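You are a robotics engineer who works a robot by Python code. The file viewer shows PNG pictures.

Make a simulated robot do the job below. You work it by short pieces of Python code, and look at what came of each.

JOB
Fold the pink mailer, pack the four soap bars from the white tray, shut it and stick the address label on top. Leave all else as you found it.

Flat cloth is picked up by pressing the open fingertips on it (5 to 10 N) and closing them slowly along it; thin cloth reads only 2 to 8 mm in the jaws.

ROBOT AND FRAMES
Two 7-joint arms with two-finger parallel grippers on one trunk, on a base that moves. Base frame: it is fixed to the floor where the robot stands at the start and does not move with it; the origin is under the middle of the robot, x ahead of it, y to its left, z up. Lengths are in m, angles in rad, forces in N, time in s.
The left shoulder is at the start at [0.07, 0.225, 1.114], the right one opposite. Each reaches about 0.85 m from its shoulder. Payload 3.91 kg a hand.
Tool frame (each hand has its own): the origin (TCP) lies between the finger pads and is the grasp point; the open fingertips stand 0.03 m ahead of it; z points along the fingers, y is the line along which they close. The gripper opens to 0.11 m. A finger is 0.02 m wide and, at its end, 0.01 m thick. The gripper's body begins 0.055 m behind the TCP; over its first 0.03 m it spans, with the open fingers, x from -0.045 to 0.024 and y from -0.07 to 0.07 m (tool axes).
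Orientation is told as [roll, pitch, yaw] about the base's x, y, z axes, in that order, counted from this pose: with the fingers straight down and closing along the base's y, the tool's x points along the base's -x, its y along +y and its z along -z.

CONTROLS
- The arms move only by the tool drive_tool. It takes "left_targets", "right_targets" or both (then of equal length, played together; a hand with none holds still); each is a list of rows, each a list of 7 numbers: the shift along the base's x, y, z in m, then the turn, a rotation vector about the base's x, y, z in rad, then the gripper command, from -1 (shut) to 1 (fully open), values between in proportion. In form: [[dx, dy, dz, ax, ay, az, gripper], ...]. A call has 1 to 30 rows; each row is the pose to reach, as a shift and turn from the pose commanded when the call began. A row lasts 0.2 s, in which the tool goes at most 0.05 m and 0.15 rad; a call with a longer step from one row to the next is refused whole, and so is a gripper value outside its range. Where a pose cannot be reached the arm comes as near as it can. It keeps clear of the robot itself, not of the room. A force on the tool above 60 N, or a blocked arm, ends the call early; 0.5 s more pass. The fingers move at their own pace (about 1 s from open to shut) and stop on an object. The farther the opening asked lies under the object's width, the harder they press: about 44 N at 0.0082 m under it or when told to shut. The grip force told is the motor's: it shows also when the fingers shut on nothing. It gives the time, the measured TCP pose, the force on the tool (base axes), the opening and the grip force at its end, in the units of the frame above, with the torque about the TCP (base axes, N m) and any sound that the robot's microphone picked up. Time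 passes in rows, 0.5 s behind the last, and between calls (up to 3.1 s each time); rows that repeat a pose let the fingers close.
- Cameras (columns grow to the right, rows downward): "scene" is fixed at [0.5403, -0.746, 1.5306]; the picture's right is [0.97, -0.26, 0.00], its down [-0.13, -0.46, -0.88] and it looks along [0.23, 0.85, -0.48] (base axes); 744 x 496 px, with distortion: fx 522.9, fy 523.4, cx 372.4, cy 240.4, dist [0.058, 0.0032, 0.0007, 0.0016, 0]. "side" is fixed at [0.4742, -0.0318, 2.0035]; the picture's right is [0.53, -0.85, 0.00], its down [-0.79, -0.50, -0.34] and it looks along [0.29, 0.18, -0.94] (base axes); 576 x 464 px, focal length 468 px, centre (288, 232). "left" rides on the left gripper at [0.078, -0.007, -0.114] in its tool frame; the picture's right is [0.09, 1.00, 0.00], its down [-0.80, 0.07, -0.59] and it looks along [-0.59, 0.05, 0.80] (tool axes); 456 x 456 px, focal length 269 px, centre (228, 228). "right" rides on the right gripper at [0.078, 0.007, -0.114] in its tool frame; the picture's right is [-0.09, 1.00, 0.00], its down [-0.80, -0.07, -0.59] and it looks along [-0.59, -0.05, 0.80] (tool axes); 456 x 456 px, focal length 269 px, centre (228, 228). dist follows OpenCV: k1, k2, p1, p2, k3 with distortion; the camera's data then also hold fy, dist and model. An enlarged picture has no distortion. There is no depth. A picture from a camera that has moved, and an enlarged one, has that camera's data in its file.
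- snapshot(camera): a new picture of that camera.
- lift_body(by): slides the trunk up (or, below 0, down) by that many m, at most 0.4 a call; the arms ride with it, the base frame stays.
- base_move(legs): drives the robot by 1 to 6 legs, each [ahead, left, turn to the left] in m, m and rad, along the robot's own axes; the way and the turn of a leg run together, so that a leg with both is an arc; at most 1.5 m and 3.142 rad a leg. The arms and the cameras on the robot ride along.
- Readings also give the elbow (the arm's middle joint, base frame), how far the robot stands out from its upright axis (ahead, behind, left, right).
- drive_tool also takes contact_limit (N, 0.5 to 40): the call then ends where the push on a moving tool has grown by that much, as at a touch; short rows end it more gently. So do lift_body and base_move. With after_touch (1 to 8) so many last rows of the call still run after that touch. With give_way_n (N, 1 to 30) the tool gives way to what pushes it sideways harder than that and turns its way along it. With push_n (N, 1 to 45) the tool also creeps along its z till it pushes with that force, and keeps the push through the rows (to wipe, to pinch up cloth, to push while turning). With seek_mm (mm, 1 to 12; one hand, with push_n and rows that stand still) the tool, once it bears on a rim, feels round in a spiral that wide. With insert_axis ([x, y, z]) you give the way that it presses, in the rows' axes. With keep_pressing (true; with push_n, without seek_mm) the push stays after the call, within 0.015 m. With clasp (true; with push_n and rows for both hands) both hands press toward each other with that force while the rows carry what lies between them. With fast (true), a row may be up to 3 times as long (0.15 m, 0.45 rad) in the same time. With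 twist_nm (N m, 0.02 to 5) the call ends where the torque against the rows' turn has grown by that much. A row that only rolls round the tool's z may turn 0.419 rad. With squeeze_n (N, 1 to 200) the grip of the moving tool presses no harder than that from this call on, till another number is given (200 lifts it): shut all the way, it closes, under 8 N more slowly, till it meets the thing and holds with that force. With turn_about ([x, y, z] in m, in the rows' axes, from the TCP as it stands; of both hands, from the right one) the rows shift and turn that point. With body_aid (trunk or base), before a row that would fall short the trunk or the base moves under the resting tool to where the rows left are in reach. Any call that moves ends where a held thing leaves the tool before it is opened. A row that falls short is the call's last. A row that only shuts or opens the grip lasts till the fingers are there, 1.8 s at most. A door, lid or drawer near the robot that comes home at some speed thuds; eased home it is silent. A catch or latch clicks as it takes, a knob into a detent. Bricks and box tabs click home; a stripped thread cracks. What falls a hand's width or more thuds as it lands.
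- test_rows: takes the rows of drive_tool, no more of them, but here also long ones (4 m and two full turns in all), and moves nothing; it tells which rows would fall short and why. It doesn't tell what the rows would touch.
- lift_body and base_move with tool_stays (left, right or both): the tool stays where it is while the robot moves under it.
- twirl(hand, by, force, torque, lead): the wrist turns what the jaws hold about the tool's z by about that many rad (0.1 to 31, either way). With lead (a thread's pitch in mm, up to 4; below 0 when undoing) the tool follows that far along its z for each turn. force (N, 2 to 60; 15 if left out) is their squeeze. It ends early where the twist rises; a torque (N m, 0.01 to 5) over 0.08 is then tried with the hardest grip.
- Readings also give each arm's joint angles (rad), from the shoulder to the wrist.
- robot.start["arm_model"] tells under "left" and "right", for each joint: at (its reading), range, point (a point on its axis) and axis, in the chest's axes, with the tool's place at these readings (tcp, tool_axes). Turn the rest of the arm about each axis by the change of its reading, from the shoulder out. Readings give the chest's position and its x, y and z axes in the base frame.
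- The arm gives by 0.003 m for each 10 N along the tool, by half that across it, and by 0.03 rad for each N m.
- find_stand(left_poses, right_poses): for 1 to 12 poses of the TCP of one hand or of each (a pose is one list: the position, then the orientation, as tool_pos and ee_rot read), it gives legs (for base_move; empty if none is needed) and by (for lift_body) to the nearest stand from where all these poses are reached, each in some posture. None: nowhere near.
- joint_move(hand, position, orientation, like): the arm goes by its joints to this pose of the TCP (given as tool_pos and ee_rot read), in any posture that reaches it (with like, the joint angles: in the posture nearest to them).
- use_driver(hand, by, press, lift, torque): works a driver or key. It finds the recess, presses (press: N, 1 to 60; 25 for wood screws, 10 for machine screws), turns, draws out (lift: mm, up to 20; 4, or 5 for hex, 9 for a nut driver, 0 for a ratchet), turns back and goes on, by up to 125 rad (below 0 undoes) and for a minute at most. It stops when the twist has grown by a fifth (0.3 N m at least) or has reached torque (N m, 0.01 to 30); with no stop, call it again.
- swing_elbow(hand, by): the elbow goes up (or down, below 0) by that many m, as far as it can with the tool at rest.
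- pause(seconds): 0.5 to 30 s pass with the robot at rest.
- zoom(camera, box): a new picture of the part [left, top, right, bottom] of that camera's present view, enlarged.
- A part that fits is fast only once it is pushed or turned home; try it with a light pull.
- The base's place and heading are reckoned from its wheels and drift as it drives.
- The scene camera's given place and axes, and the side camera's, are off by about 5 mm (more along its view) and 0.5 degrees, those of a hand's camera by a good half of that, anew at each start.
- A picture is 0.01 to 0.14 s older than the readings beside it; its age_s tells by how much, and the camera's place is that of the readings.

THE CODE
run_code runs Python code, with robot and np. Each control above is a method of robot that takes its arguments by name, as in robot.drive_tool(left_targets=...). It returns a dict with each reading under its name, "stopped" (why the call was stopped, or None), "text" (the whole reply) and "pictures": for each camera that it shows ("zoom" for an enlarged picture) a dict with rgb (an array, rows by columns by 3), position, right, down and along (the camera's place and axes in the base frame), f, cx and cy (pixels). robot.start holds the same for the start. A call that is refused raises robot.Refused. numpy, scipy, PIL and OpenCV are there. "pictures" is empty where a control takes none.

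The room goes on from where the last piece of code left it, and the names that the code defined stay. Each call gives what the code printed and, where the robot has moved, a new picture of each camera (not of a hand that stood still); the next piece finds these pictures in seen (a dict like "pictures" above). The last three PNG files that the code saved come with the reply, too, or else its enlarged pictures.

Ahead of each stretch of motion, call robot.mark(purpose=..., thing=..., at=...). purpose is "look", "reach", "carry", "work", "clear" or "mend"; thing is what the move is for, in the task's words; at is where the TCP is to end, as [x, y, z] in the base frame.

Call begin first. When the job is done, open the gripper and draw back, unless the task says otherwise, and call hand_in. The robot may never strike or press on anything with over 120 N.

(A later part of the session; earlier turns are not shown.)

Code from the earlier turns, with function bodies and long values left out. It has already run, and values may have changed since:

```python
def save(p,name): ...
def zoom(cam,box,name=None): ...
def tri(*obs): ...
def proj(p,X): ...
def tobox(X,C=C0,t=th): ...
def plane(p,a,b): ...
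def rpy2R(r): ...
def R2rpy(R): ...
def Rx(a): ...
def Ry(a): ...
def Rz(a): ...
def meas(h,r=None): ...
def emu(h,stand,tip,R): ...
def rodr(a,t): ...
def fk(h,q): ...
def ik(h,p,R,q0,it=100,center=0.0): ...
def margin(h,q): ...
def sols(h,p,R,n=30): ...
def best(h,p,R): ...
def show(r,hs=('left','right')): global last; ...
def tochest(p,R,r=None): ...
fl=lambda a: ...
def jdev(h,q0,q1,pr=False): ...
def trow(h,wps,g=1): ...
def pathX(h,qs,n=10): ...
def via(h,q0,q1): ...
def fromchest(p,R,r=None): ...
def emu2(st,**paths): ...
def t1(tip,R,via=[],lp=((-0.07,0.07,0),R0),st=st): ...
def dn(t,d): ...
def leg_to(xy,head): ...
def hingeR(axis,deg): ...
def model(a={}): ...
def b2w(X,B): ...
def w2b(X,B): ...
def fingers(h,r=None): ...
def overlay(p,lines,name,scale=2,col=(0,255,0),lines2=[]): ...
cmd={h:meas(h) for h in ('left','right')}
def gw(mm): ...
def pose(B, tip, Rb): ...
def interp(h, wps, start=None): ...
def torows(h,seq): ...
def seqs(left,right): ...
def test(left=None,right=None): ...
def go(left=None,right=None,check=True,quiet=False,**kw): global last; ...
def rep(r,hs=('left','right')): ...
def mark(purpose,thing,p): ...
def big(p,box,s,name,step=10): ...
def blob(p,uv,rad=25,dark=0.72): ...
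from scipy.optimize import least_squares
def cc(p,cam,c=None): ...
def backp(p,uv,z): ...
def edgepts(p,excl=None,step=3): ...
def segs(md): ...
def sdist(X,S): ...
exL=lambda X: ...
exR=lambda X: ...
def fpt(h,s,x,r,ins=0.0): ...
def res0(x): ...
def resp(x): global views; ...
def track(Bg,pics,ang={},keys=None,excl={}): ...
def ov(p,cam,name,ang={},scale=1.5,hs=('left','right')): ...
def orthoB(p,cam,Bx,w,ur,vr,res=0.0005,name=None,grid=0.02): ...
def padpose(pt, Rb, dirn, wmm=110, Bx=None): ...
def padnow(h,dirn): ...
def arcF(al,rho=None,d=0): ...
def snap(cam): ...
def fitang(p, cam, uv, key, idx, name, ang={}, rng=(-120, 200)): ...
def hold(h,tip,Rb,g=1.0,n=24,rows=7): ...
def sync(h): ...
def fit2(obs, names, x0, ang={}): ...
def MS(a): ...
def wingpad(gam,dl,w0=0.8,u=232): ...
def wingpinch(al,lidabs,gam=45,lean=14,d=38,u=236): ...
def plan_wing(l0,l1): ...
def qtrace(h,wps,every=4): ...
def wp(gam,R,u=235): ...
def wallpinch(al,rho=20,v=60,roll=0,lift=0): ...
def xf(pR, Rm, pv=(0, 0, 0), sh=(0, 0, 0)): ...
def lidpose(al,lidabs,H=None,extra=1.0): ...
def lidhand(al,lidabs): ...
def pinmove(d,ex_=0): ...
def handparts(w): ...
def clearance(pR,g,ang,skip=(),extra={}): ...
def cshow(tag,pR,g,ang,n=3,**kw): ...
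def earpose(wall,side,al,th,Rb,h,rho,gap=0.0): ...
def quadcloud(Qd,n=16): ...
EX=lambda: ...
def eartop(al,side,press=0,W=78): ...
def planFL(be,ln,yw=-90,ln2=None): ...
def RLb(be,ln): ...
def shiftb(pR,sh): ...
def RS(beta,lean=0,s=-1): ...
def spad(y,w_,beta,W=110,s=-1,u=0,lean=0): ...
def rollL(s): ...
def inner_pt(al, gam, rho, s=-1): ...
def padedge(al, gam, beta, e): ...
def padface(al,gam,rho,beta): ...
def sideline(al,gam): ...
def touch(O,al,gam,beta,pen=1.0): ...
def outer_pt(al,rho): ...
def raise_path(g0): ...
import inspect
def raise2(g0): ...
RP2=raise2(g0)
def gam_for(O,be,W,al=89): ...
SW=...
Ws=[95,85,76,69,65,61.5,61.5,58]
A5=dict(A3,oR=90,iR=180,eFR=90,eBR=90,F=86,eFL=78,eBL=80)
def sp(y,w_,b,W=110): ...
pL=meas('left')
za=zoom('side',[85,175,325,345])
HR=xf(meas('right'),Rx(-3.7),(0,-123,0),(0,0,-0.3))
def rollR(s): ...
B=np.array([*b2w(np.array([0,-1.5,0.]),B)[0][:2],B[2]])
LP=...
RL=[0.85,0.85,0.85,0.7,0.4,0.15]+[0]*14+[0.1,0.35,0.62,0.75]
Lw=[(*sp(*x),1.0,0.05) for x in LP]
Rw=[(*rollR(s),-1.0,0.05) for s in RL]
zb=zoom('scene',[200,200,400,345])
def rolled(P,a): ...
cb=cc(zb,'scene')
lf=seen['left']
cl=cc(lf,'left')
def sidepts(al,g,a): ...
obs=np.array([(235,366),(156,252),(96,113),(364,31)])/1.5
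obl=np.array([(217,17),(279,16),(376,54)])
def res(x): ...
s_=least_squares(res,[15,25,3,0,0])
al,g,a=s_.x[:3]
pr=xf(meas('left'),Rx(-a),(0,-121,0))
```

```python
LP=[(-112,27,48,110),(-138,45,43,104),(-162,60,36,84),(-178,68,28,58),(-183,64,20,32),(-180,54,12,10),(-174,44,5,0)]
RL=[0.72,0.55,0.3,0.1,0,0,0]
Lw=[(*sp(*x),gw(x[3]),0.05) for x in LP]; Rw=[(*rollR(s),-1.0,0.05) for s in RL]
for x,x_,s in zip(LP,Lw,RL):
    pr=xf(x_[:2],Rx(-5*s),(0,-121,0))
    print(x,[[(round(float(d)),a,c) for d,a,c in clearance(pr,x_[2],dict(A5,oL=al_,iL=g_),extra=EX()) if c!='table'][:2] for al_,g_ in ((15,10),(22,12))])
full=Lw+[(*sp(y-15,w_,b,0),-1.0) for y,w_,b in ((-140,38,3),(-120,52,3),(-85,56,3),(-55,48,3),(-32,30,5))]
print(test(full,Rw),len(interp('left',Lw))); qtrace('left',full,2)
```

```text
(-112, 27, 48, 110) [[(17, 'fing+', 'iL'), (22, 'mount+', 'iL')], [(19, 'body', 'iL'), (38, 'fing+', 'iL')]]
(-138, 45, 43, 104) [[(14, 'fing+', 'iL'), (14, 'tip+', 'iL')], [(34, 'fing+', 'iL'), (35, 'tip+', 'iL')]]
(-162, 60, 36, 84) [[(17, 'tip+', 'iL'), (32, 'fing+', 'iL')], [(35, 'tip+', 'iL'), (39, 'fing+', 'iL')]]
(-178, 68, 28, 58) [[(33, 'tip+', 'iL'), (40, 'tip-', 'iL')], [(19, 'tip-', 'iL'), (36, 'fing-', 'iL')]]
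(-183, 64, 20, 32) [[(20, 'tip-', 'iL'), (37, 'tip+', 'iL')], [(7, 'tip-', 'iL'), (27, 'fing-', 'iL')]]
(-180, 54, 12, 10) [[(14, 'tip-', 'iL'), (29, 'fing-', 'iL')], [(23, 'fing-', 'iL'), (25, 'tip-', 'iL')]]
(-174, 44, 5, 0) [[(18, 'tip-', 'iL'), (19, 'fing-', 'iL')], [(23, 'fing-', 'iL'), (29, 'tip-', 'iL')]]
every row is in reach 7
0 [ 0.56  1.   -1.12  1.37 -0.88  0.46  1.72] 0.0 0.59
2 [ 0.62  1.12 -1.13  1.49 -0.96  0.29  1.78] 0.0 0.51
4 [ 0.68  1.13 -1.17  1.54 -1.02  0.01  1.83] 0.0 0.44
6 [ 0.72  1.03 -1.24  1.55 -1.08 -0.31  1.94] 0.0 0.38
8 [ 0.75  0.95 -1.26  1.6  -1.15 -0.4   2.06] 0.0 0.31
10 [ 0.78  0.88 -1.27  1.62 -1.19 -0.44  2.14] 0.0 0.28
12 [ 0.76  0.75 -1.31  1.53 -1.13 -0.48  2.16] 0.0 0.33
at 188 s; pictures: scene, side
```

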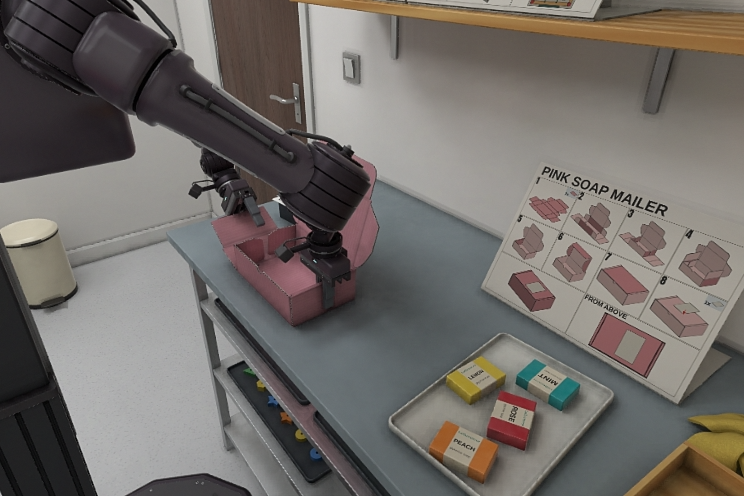

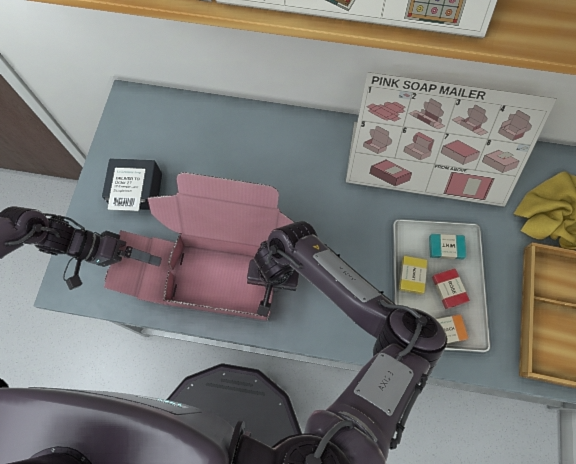

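```python
LP=[(-112,27,48,110),(-138,45,43,100),(-162,62,36,80),(-180,74,28,56),(-187,74,20,32),(-186,64,12,10),(-180,50,6,0),(-172,40,3,0)]
Wc=[100,80,56,32,10,0,0,0]
RL=[0.72,0.55,0.3,0.1,0,0,0,0]
Lw=[(*sp(*x),gw(c),0.05) for x,c in zip(LP,Wc)]; Rw=[(*rollR(s),-1.0,0.05) for s in RL]
mark('mend','left inner panel of the mailer',Lw[-1][0])
r=go(Lw,Rw)
zb=zoom('scene',[200,200,400,345]); ov(zb,'scene','o1.png',dict(A5,oL=15,iL=12),scale=1.5)
za=zoom('side',[85,175,325,345]); ov(za,'side','o2.png',dict(A5,oL=15,iL=12),scale=1.9)
```

```text
t=190.0 stopped: None
  left tip [ -0.8 291.6  39.6] rpy [-3.3  0.3 -0.2] F [ 0.1 -1.1  0.4] T [0.04 0.02 0.02] w 0.0 g 30.5 q [ 0.73  1.   -1.25  1.55 -1.1  -0.35  1.96]
  right tip [   1.2 -118.2   17. ] rpy [0.5 0.1 0.3] F [-0.2  0.1  0.3] T [-0.11 -0.04  0.06] w 0.009 g 44.2 q [ 0.86  0.48 -1.45  1.39 -1.18 -0.56  2.3 ]
  > left joints allow a turn about the tool's z of: [5.236, -1.047]
  > right joints allow a turn about the tool's z of: [3.665, -5.934]
  > stops so far: 1, the hardest at 73 N
at 190 s; pictures: scene, right, left, side, o1.png, o2.png
```

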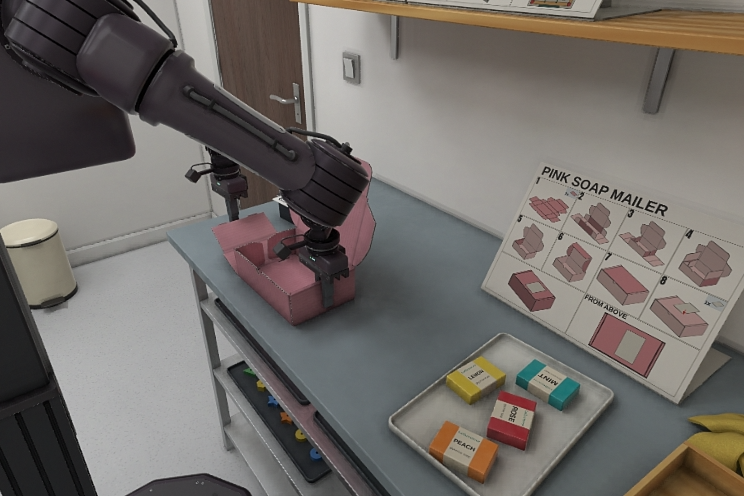

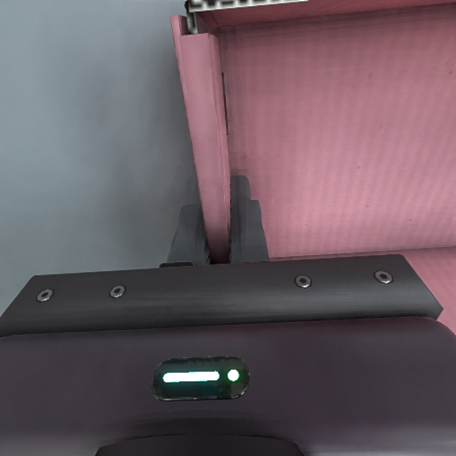

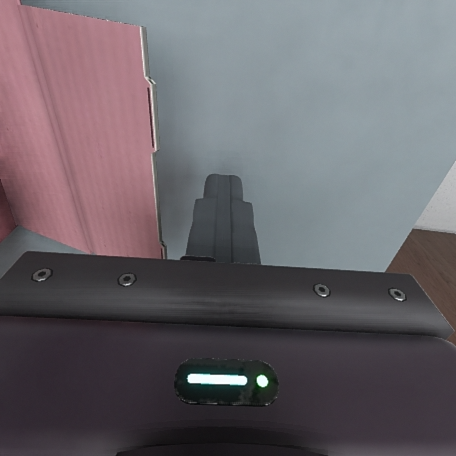

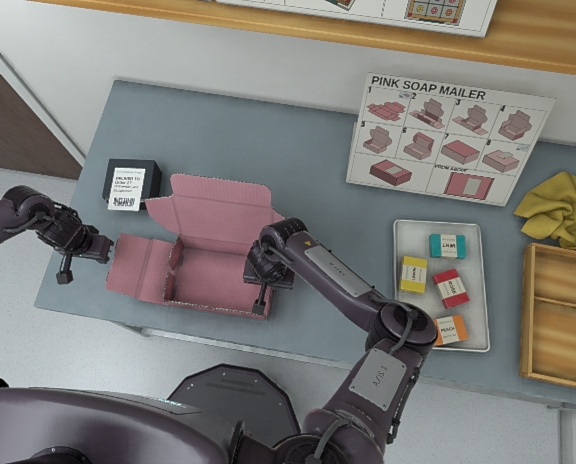

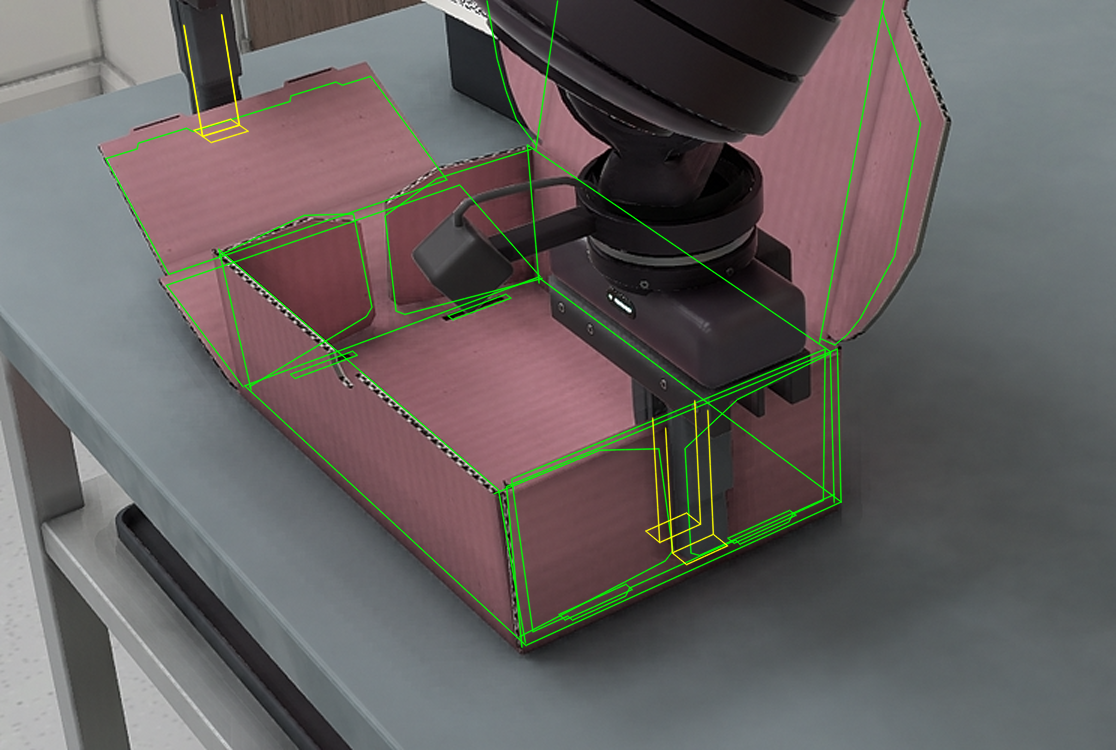

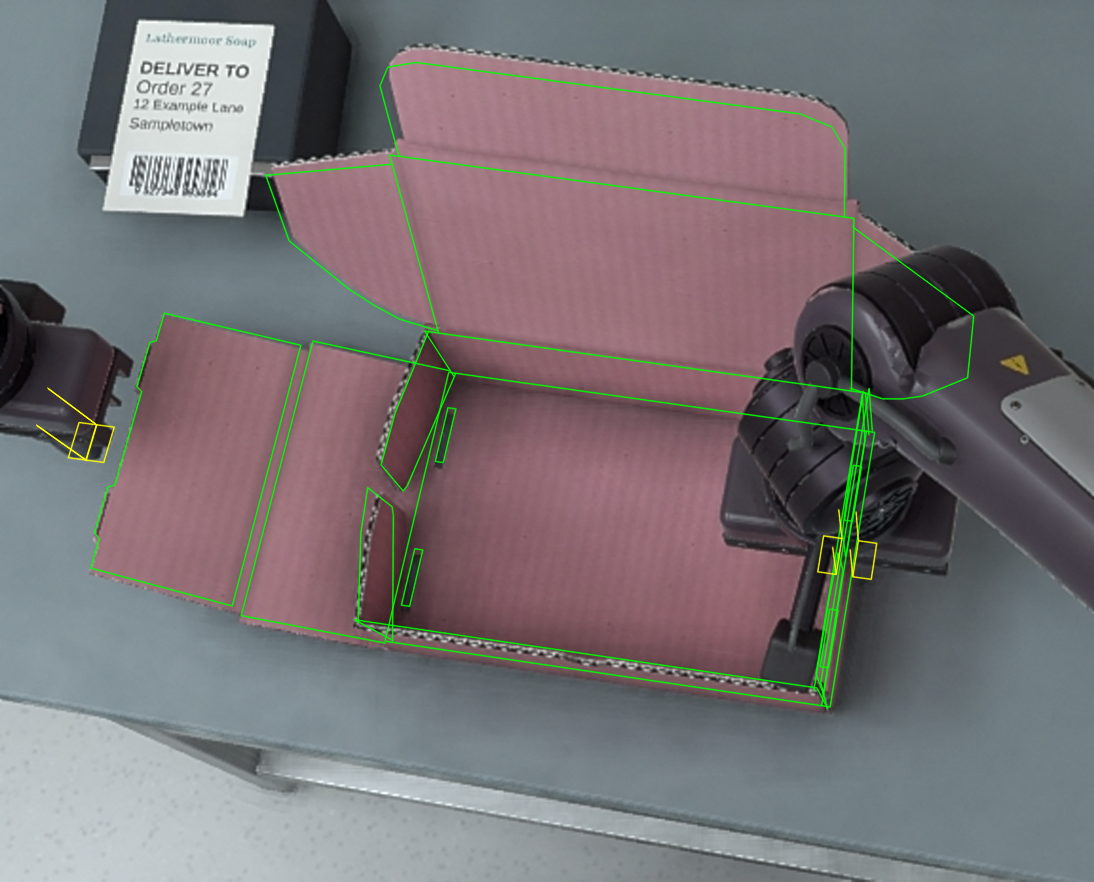

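```python
def cen(y,w_,b): return pose(B,(0,121-y,w_),RS(b,0,1))
def backQ(Q,b): bb=np.radians(b); return np.array(Q)-10.5*np.array([np.cos(bb),np.sin(bb)])
P=[]
for al,g in ((15,15),(13,28),(10,42),(7,56),(4,69),(2,82)):
    E=inner_pt(al,g,73.5); top=E[1]+3*np.cos(np.radians(al+g)); P.append((*backQ((E[0]+1,top-21+(3 if g==15 else 0)),2),2))
P+=[(*backQ(inner_pt(0,g,rho),2),2) for g,rho in ((96,53),(110,53),(123,53),(135,53),(145,53),(153,53),(153,53))]
print(np.round(P,1).tolist())
Lw=[(*cen(*x),-1.0,0.05) for x in P]
mark('mend','left inner panel of the mailer',Lw[-1][0])
r=go(left=Lw)
save(snap('left'),'l1.png'); zb=zoom('scene',[200,200,400,345]); ov(zb,'scene','o1.png',dict(A5,oL=0,iL=153),scale=1.5)
```

```text
[[-152.9, 43.1, 2.0], [-145.3, 49.3, 2.0], [-135.9, 55.3, 2.0], [-124.5, 59.0, 2.0], [-112.9, 59.9, 2.0], [-99.0, 60.1, 2.0], [-86.5, 58.5, 2.0], [-73.2, 56.4, 2.0], [-61.7, 51.7, 2.0], [-52.4, 45.2, 2.0], [-45.7, 38.5, 2.0], [-41.4, 32.4, 2.0], [-41.4, 32.4, 2.0]]
t=192.9 stopped: None
  left tip [  0.2 161.4  34.9] rpy [-2.2  0.1 -0.2] F [0.2 0.8 1.8] T [0.   0.   0.02] w 0.0 g 29.6 q [ 0.76  0.7  -1.3   1.53 -1.2  -0.54  2.21]
  right tip [   1.7 -119.9   17.4] rpy [0.2 0.1 0.3] F [ 0.7 -0.4  2. ] T [-0.1   0.25 -0.02] w 0.009 g 43.9 q [ 0.86  0.48 -1.45  1.38 -1.18 -0.56  2.3 ]
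  > left joints allow a turn about the tool's z of: [5.76, -0.873]
  > stops so far: 1, the hardest at 73 N
at 193 s; pictures: scene, left, side, l1.png, o1.png
```

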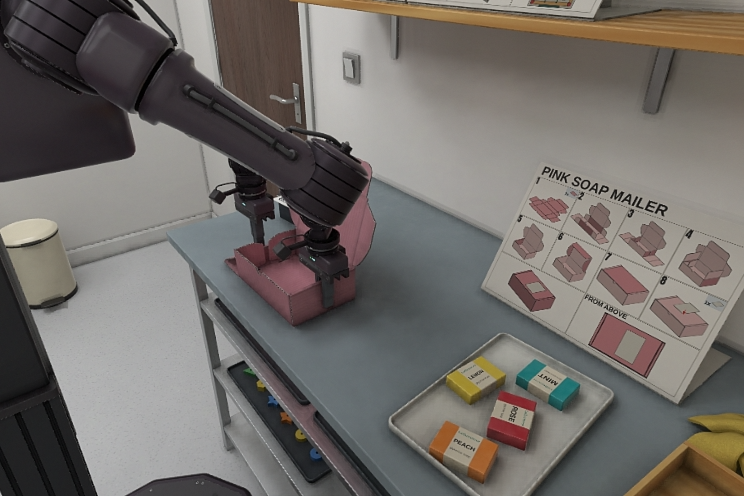

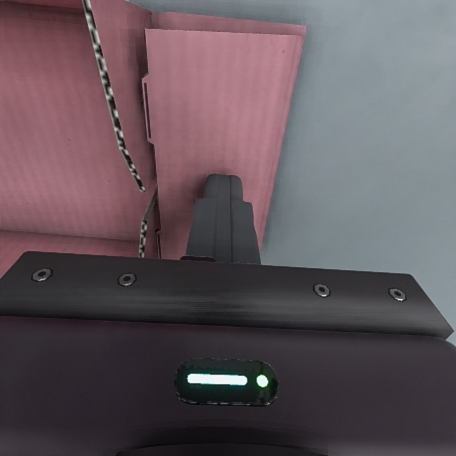

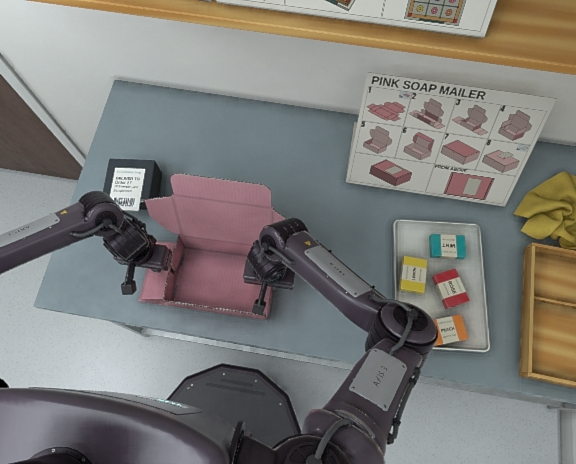

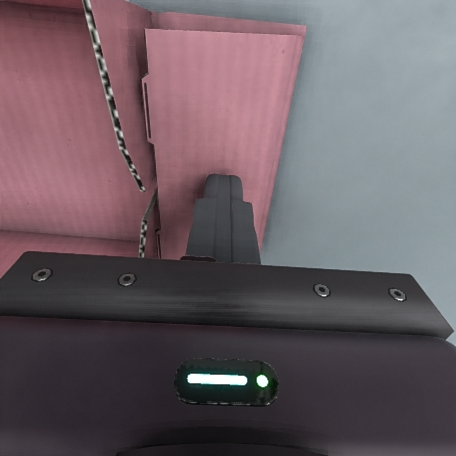

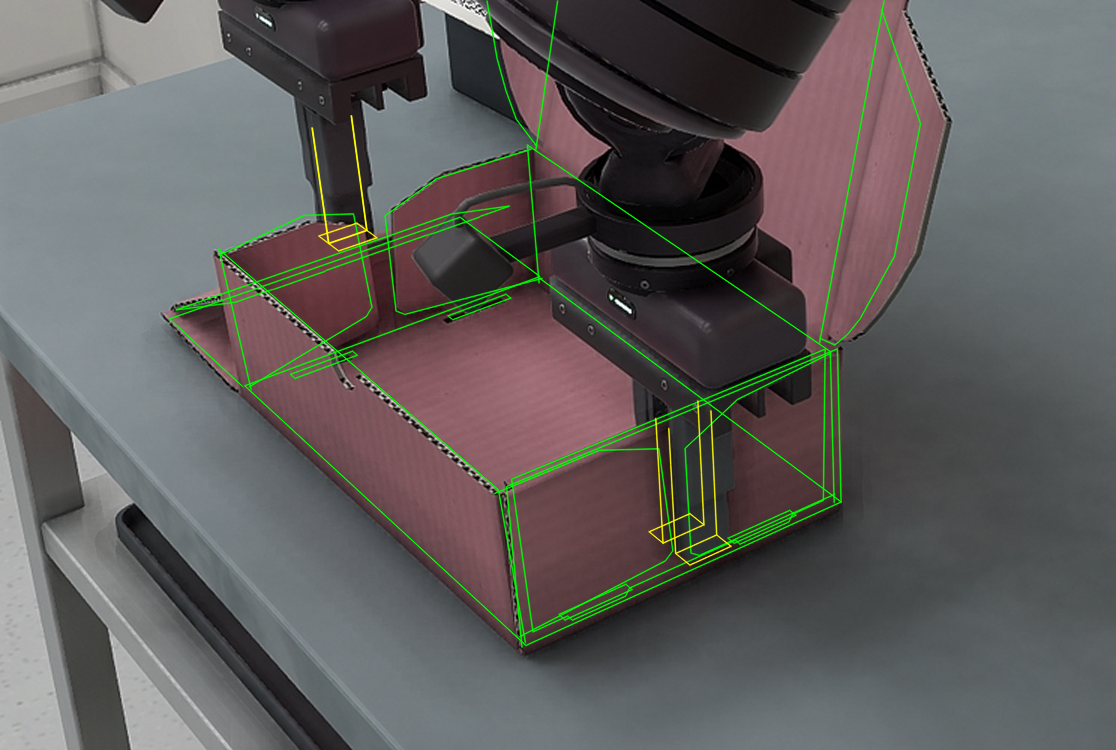

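```python
P=[(-56,50,8,0),(-77,70,15,0),(-98,90,23,25),(-108,104,31,60),(-107,108,38,95),(-100,105,44,110),(-90,94,48,110),(-78,75,50,110),(-66,60,50,110),(-56,54,50,110)]
Lw=[(*cen(y,w_,b),gw(W),0.05) for y,w_,b,W in P]
RL=[0,0,0,0,0,0,0.1,0.3,0.45,0.5]
Rw=[(*rollR(s),-1.0,0.05) for s in RL]
mark('reach','left side wall of the mailer',Lw[-1][0])
r=go(Lw,Rw)
print(padnow('left',(0,-1,0)).round(1))
zb=zoom('scene',[200,200,400,345]); ov(zb,'scene','o1.png',dict(A5,oL=12,iL=72),scale=1.5)
```

```text
t=195.4 stopped: None
  left tip [ -0.3 177.2  52.3] rpy [-50.1  -0.2  -0.2] F [ 0.9  0.4 -1.2] T [-0.01 -0.02 -0.03] w 0.1101 g 0.0 q [ 0.55  0.95 -1.15  1.33 -0.84  0.47  1.71]
  right tip [   3.3 -116.7   17.5] rpy [2.5 0.1 0.2] F [ 0.3  0.7 -1.1] T [-0.11  0.05  0.  ] w 0.009 g 44.0 q [ 0.85  0.51 -1.44  1.41 -1.16 -0.53  2.28]
  > left joints allow a turn about the tool's z of: [5.411, -1.571]
  > right joints allow a turn about the tool's z of: [3.491, -5.934]
  > stops so far: 1, the hardest at 73 N
[ -0.  212.5  10.1]
at 195 s; pictures: scene, left, side, o1.png
```

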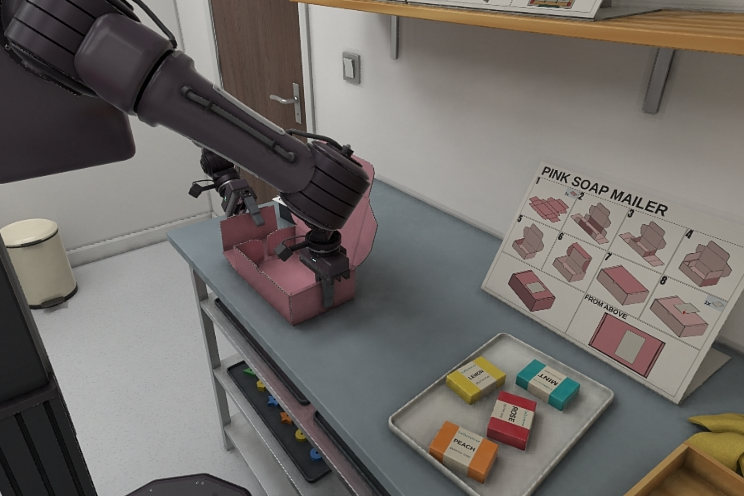

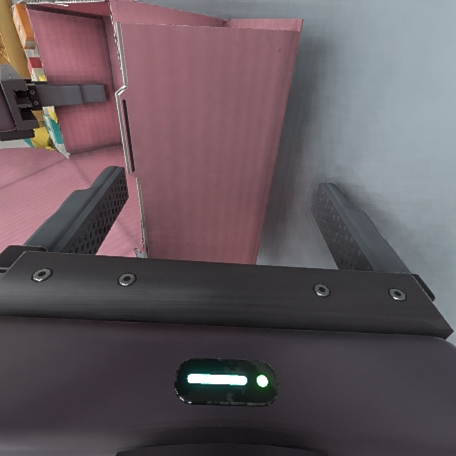

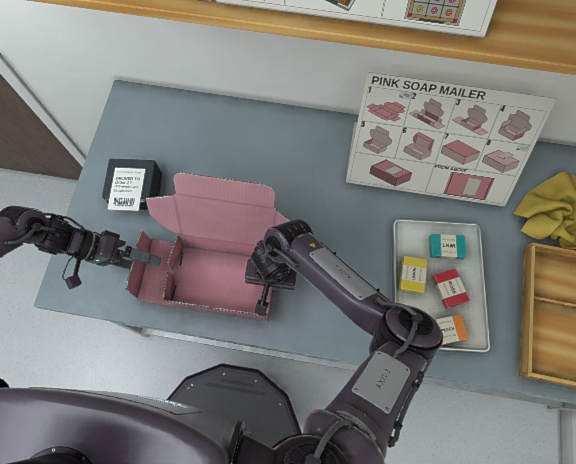

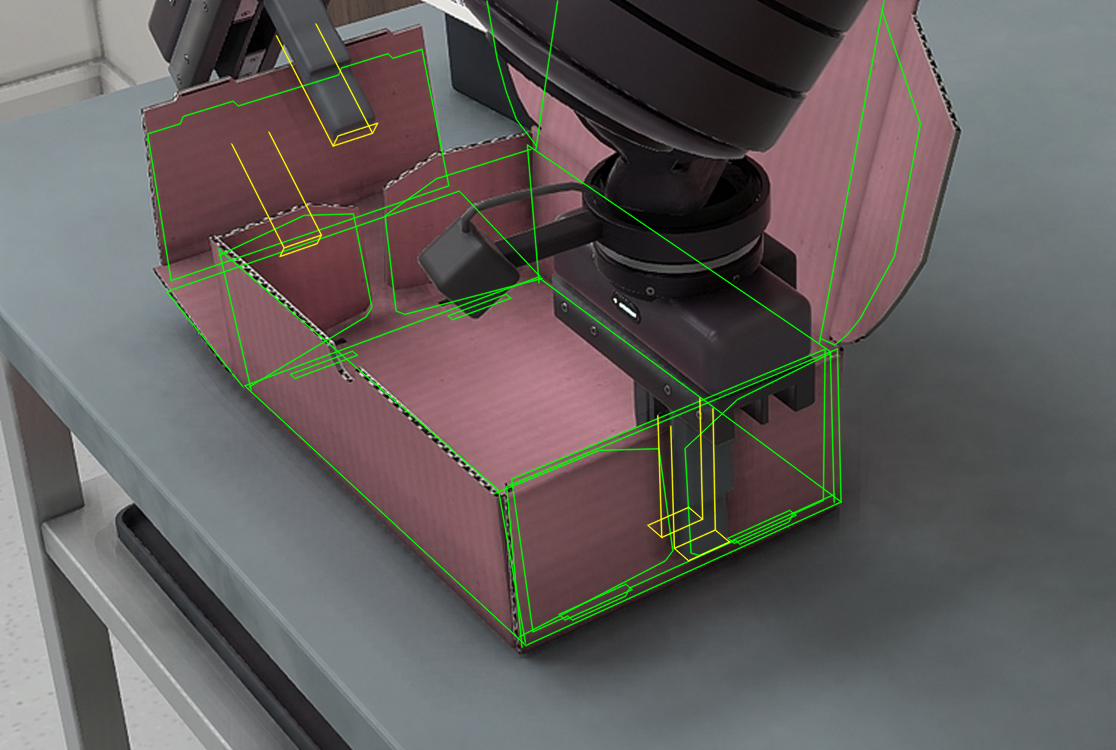

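```python
cmd['left']=meas('left')
LP=[(-78,13,50),(-68,19,50)]+[(O[0],O[1],be) for al,be,O in RP2[1:6]]
RL=[0.5,0.4,0.15,-0.05,-0.1,-0.05,0]
Lw=[(*sp(*x),1.0,0.05) for x in LP]; Rw=[(*rollR(s),-1.0,0.05) for s in RL]
mark('work','left side wall of the mailer',Lw[-1][0])
r=go(Lw,Rw)
print(padnow('left',(0,-1,0)).round(1))
A=dict(A5,oL=69,iL=71,eFL=88,eBL=88)
zb=zoom('scene',[200,190,400,335]); ov(zb,'scene','o1.png',A,scale=1.5)
za=zoom('side',[85,175,325,345]); ov(za,'side','o2.png',A,scale=1.9)
ov(snap('left'),'left','o3.png',A,scale=2,hs=['left'])
```

```text
t=197.2 stopped: None
  left tip [  0.4 101.7  97.4] rpy [-41.   -0.2   0.4] F [-0.4  1.5 -0.3] T [ 0.06 -0.04 -0.01] w 0.1101 g 0.0 q [ 0.58  0.93 -1.09  1.65 -0.88  0.09  1.99]
  right tip [   1.1 -117.    17. ] rpy [ 0.3 -0.1 -0. ] F [-0.3 -2.4 -0.1] T [-0.03  0.09  0.  ] w 0.009 g 44.3 q [ 0.86  0.49 -1.45  1.4  -1.19 -0.56  2.31]
  > left joints allow a turn about the tool's z of: [5.411, -1.222]
  > right joints allow a turn about the tool's z of: [3.665, -5.934]
  > stops so far: 1, the hardest at 73 N
[  0.2 143.2  61.4]
at 197 s; pictures: scene, left, side, o1.png, o2.png, o3.png
```

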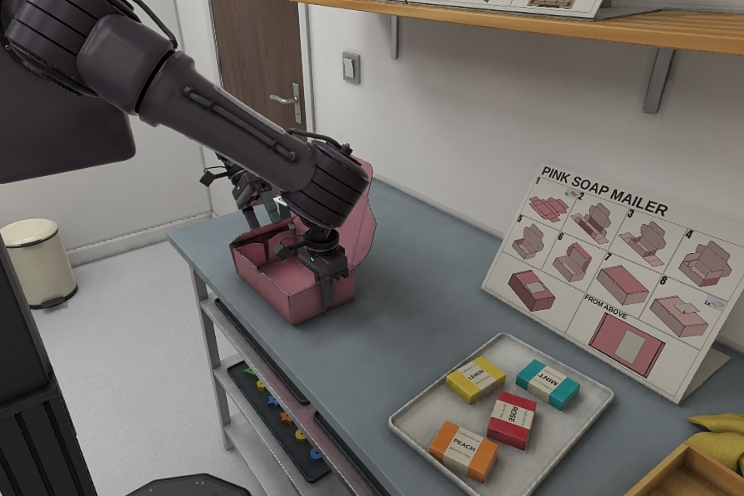

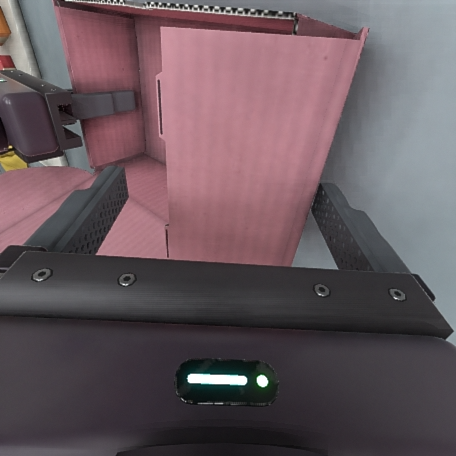

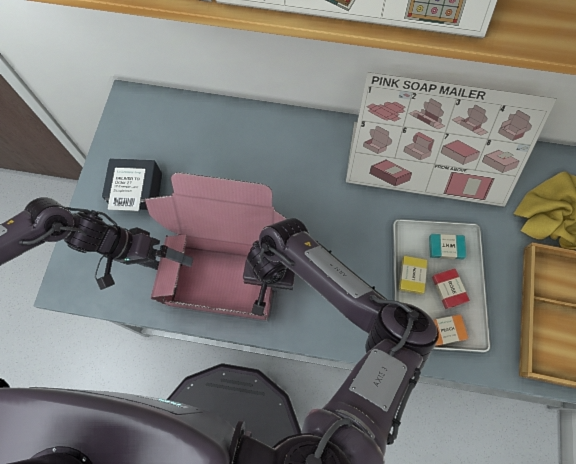

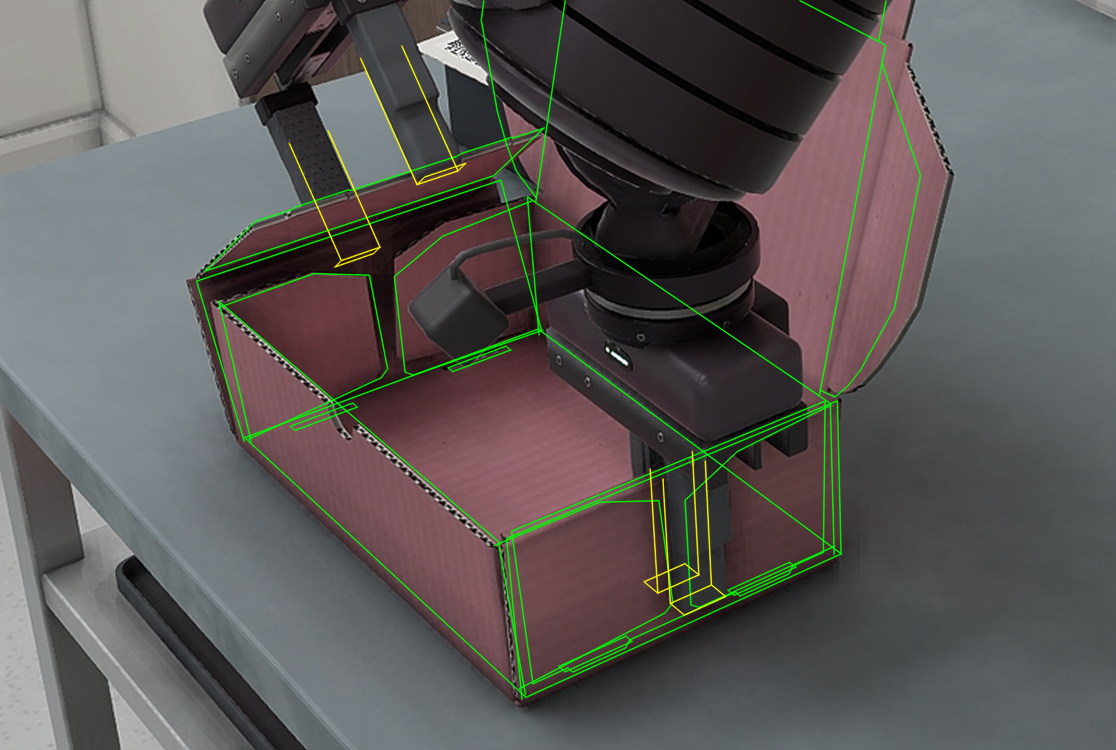

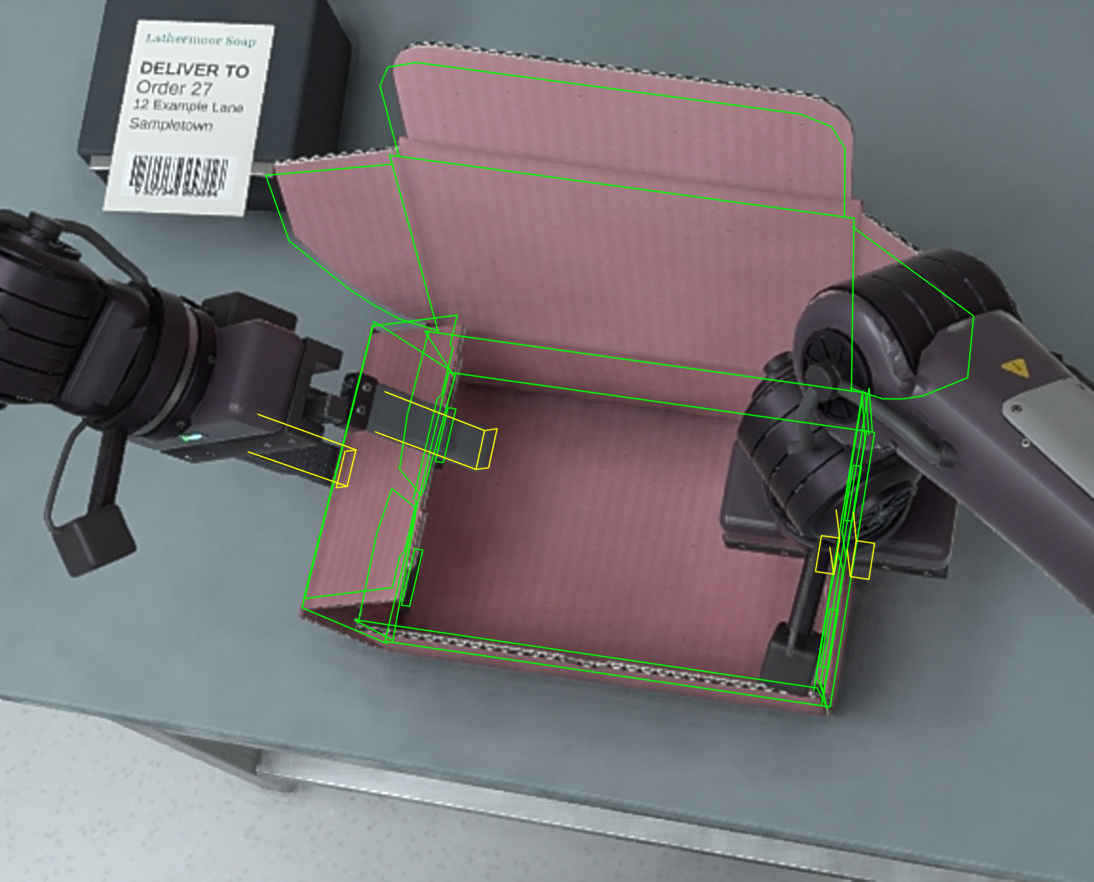

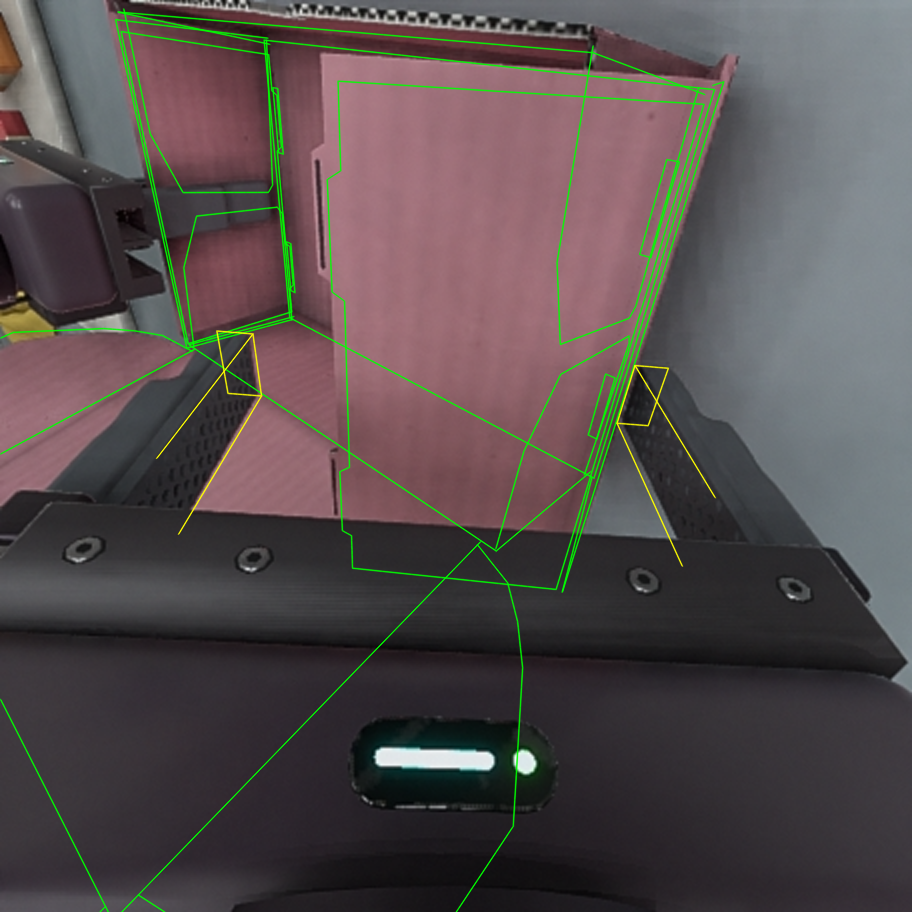

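```python
Lw=[(*sp(O[0]-0.5,O[1]-1.5,be,W),gw(Wc),0.05) for (O,be,W),Wc in zip(SW[:8],Ws)]
S3=[((-3.5,47),54,54),((-3.5,39),49,49),((-3.5,31),42,42),((-3.5,25),35,35),((-3.5,21),28,28),((-3.5,20),22,22),((-3,21),15,14),((-2.5,23),9,0),((-2.5,24),9,0),((-2.5,24.5),9,0),((-2.5,25),9,0)]
Lw+=[(*sp(O[0],O[1],0,W),gw(Wc),0.05) for O,W,Wc in S3]
mark('work','left side wall of the mailer',Lw[-1][0])
r=go(left=Lw)
zl=zoom('left',[150,0,330,180],'zl.png')
```

```text
t=201.2 stopped: None
  left tip [  1.8 117.4  27.8] rpy [-0.1 -0.1  0.2] F [0.4 1.6 3.8] T [ 0.06 -0.21 -0.03] w 0.0085 g 37.3 q [ 0.8   0.56 -1.35  1.46 -1.24 -0.61  2.31]
  right tip [   0.7 -119.    18.3] rpy [0.2 0.1 0.1] F [-0.3 -1.3 -0.7] T [-0.17  0.02  0.01] w 0.009 g 44.1 q [ 0.86  0.48 -1.45  1.39 -1.19 -0.56  2.31]
  > left joints allow a turn about the tool's z of: [5.934, -3.84]
  > stops so far: 1, the hardest at 73 N
at 201 s; pictures: scene, left, side, zl.png
```

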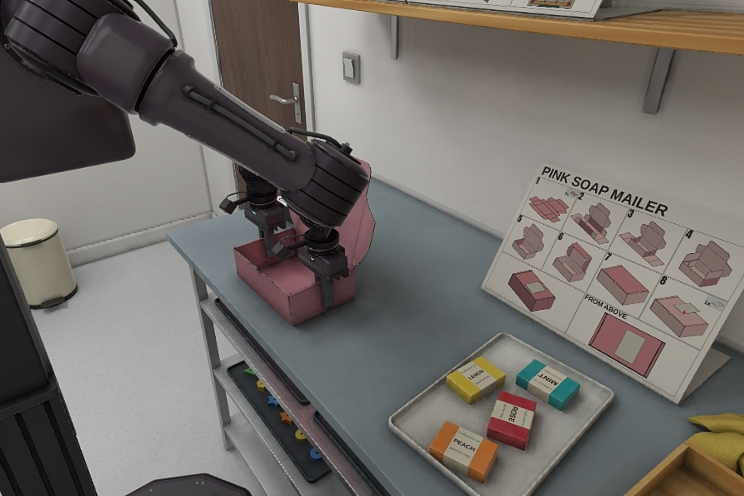

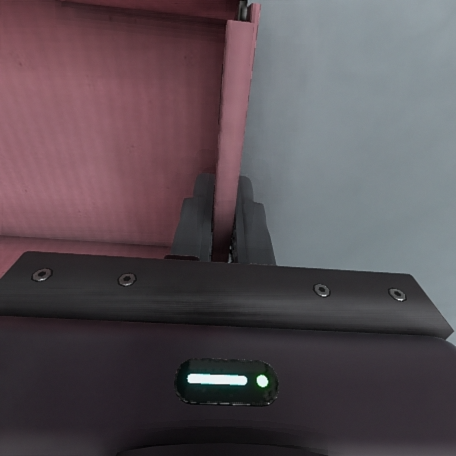

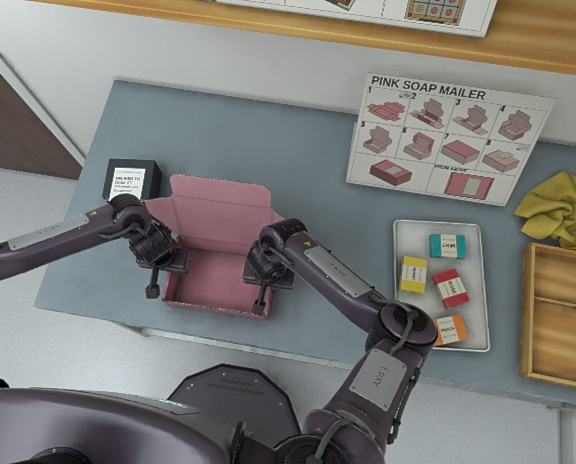

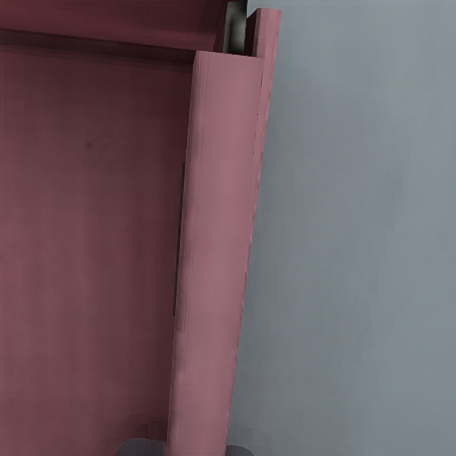

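```python
c0=cmd['left']
Lw=[(*shiftb(c0,(0,0,-d)),-1.0) for d in (1,4,8,11,14,16)]
mark('work','left inner wall of the mailer',Lw[-1][0])
r=go(left=Lw,squeeze_n=15)
zt=zoom('side',[380,205,510,360],'zt.png'); zt2=zoom('scene',[380,325,630,496],'zt2.png')
```

```text
t=202.7 stopped: None
  left tip [  2.8 116.1  17.6] rpy [ 0.2 -0.4 -0.1] F [-2.5  3.5 17.6] T [ 0.12 -0.04 -0.04] w 0.0094 g 17.1 q [ 0.79  0.54 -1.36  1.42 -1.2  -0.61  2.28]
  right tip [   0.3 -119.4   18.2] rpy [ 0.1  0.  -0. ] F [ 0.9 -0.2 -1. ] T [-0.11  0.21 -0.02] w 0.009 g 44.0 q [ 0.86  0.48 -1.45  1.38 -1.19 -0.56  2.31]
  > left joints allow a turn about the tool's z of: [5.934, -3.665]
  > heard: click, click
  > stops so far: 1, the hardest at 73 N
at 203 s; pictures: scene, left, side, zt.png, zt2.png
```

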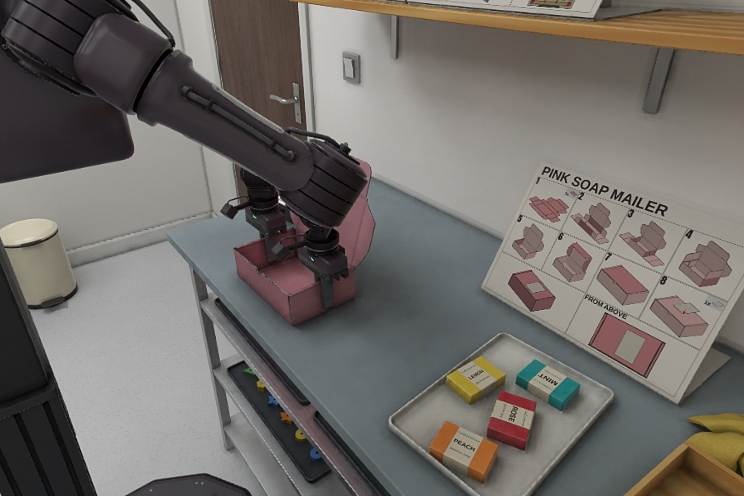

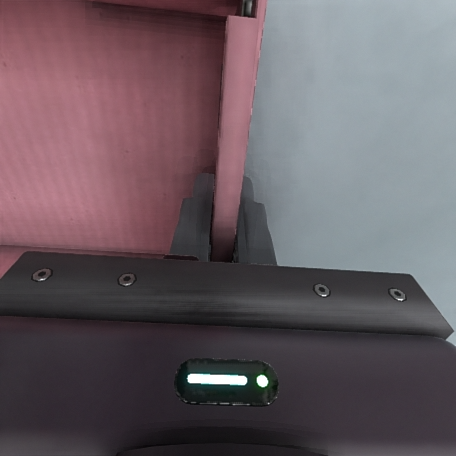

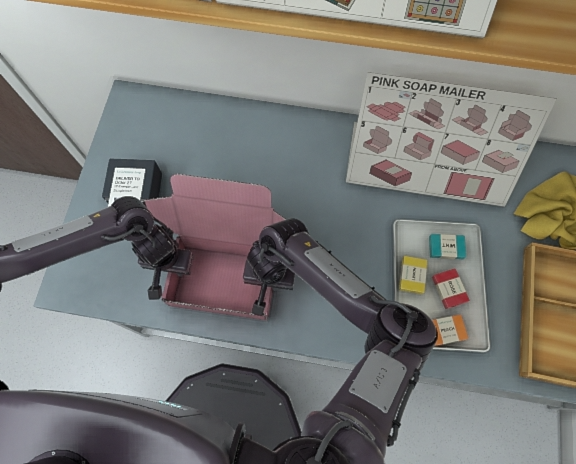

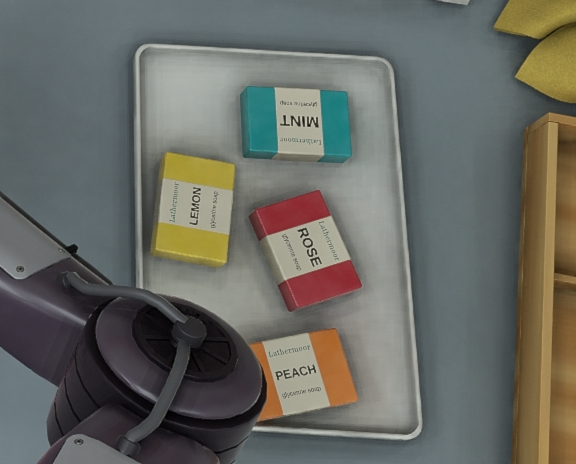

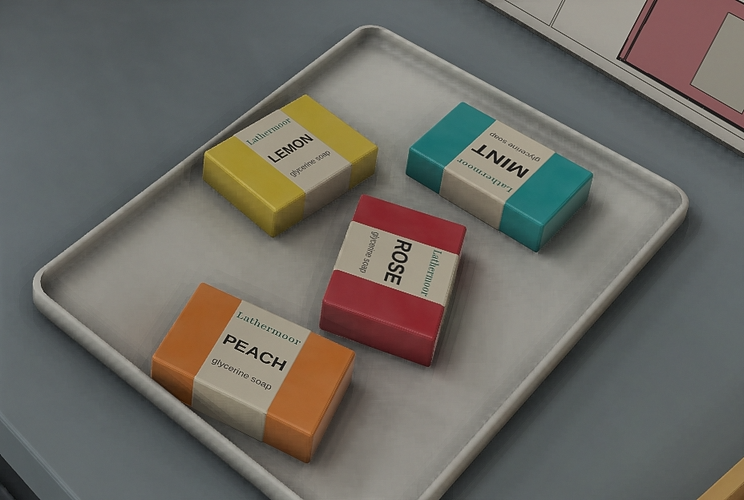

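```python
zc=zoom('scene',[490,165,744,365],'zc.png')
ztn=zt; zt2n=zt2
cs=cc(ztn,'side'); cn=cc(zt2n,'scene')
SP={'lemon':([(165,152),(236,156),(226,262),(155,252)],[(305,94),(378,147),(274,208),(203,153)]),
    'mint':([(246,85),(348,91),(351,156),(248,152)],[(463,101),(593,175),(542,225),(409,147)]),
    'rose':([(255,208),(320,189),(362,286),(297,308)],[(361,194),(467,226),(436,337),(322,299)]),
    'peach':([None,(336,327),(358,401),None],[(202,282),(356,351),(313,436),(152,356)])}
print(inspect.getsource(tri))
SO={}
for k,(a,b) in SP.items():
    X=[tri([(cs,np.array(p,float)),(cn,np.array(q,float))]) for p,q in zip(a,b) if p]
    print(k,[ (w2b(x[0] if isinstance(x,tuple) else x,B).round(1)).tolist() for x in X])
```

```text
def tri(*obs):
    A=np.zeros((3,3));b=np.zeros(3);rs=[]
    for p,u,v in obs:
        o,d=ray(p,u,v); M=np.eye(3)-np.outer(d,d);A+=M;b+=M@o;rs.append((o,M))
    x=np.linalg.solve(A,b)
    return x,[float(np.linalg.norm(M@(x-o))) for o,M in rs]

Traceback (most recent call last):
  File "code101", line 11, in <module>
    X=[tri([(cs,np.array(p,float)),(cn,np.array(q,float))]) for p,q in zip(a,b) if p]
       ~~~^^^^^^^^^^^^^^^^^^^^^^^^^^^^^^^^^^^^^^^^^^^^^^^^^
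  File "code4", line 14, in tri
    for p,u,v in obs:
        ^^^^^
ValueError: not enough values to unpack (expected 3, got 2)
at 203 s; pictures: zc.png
```

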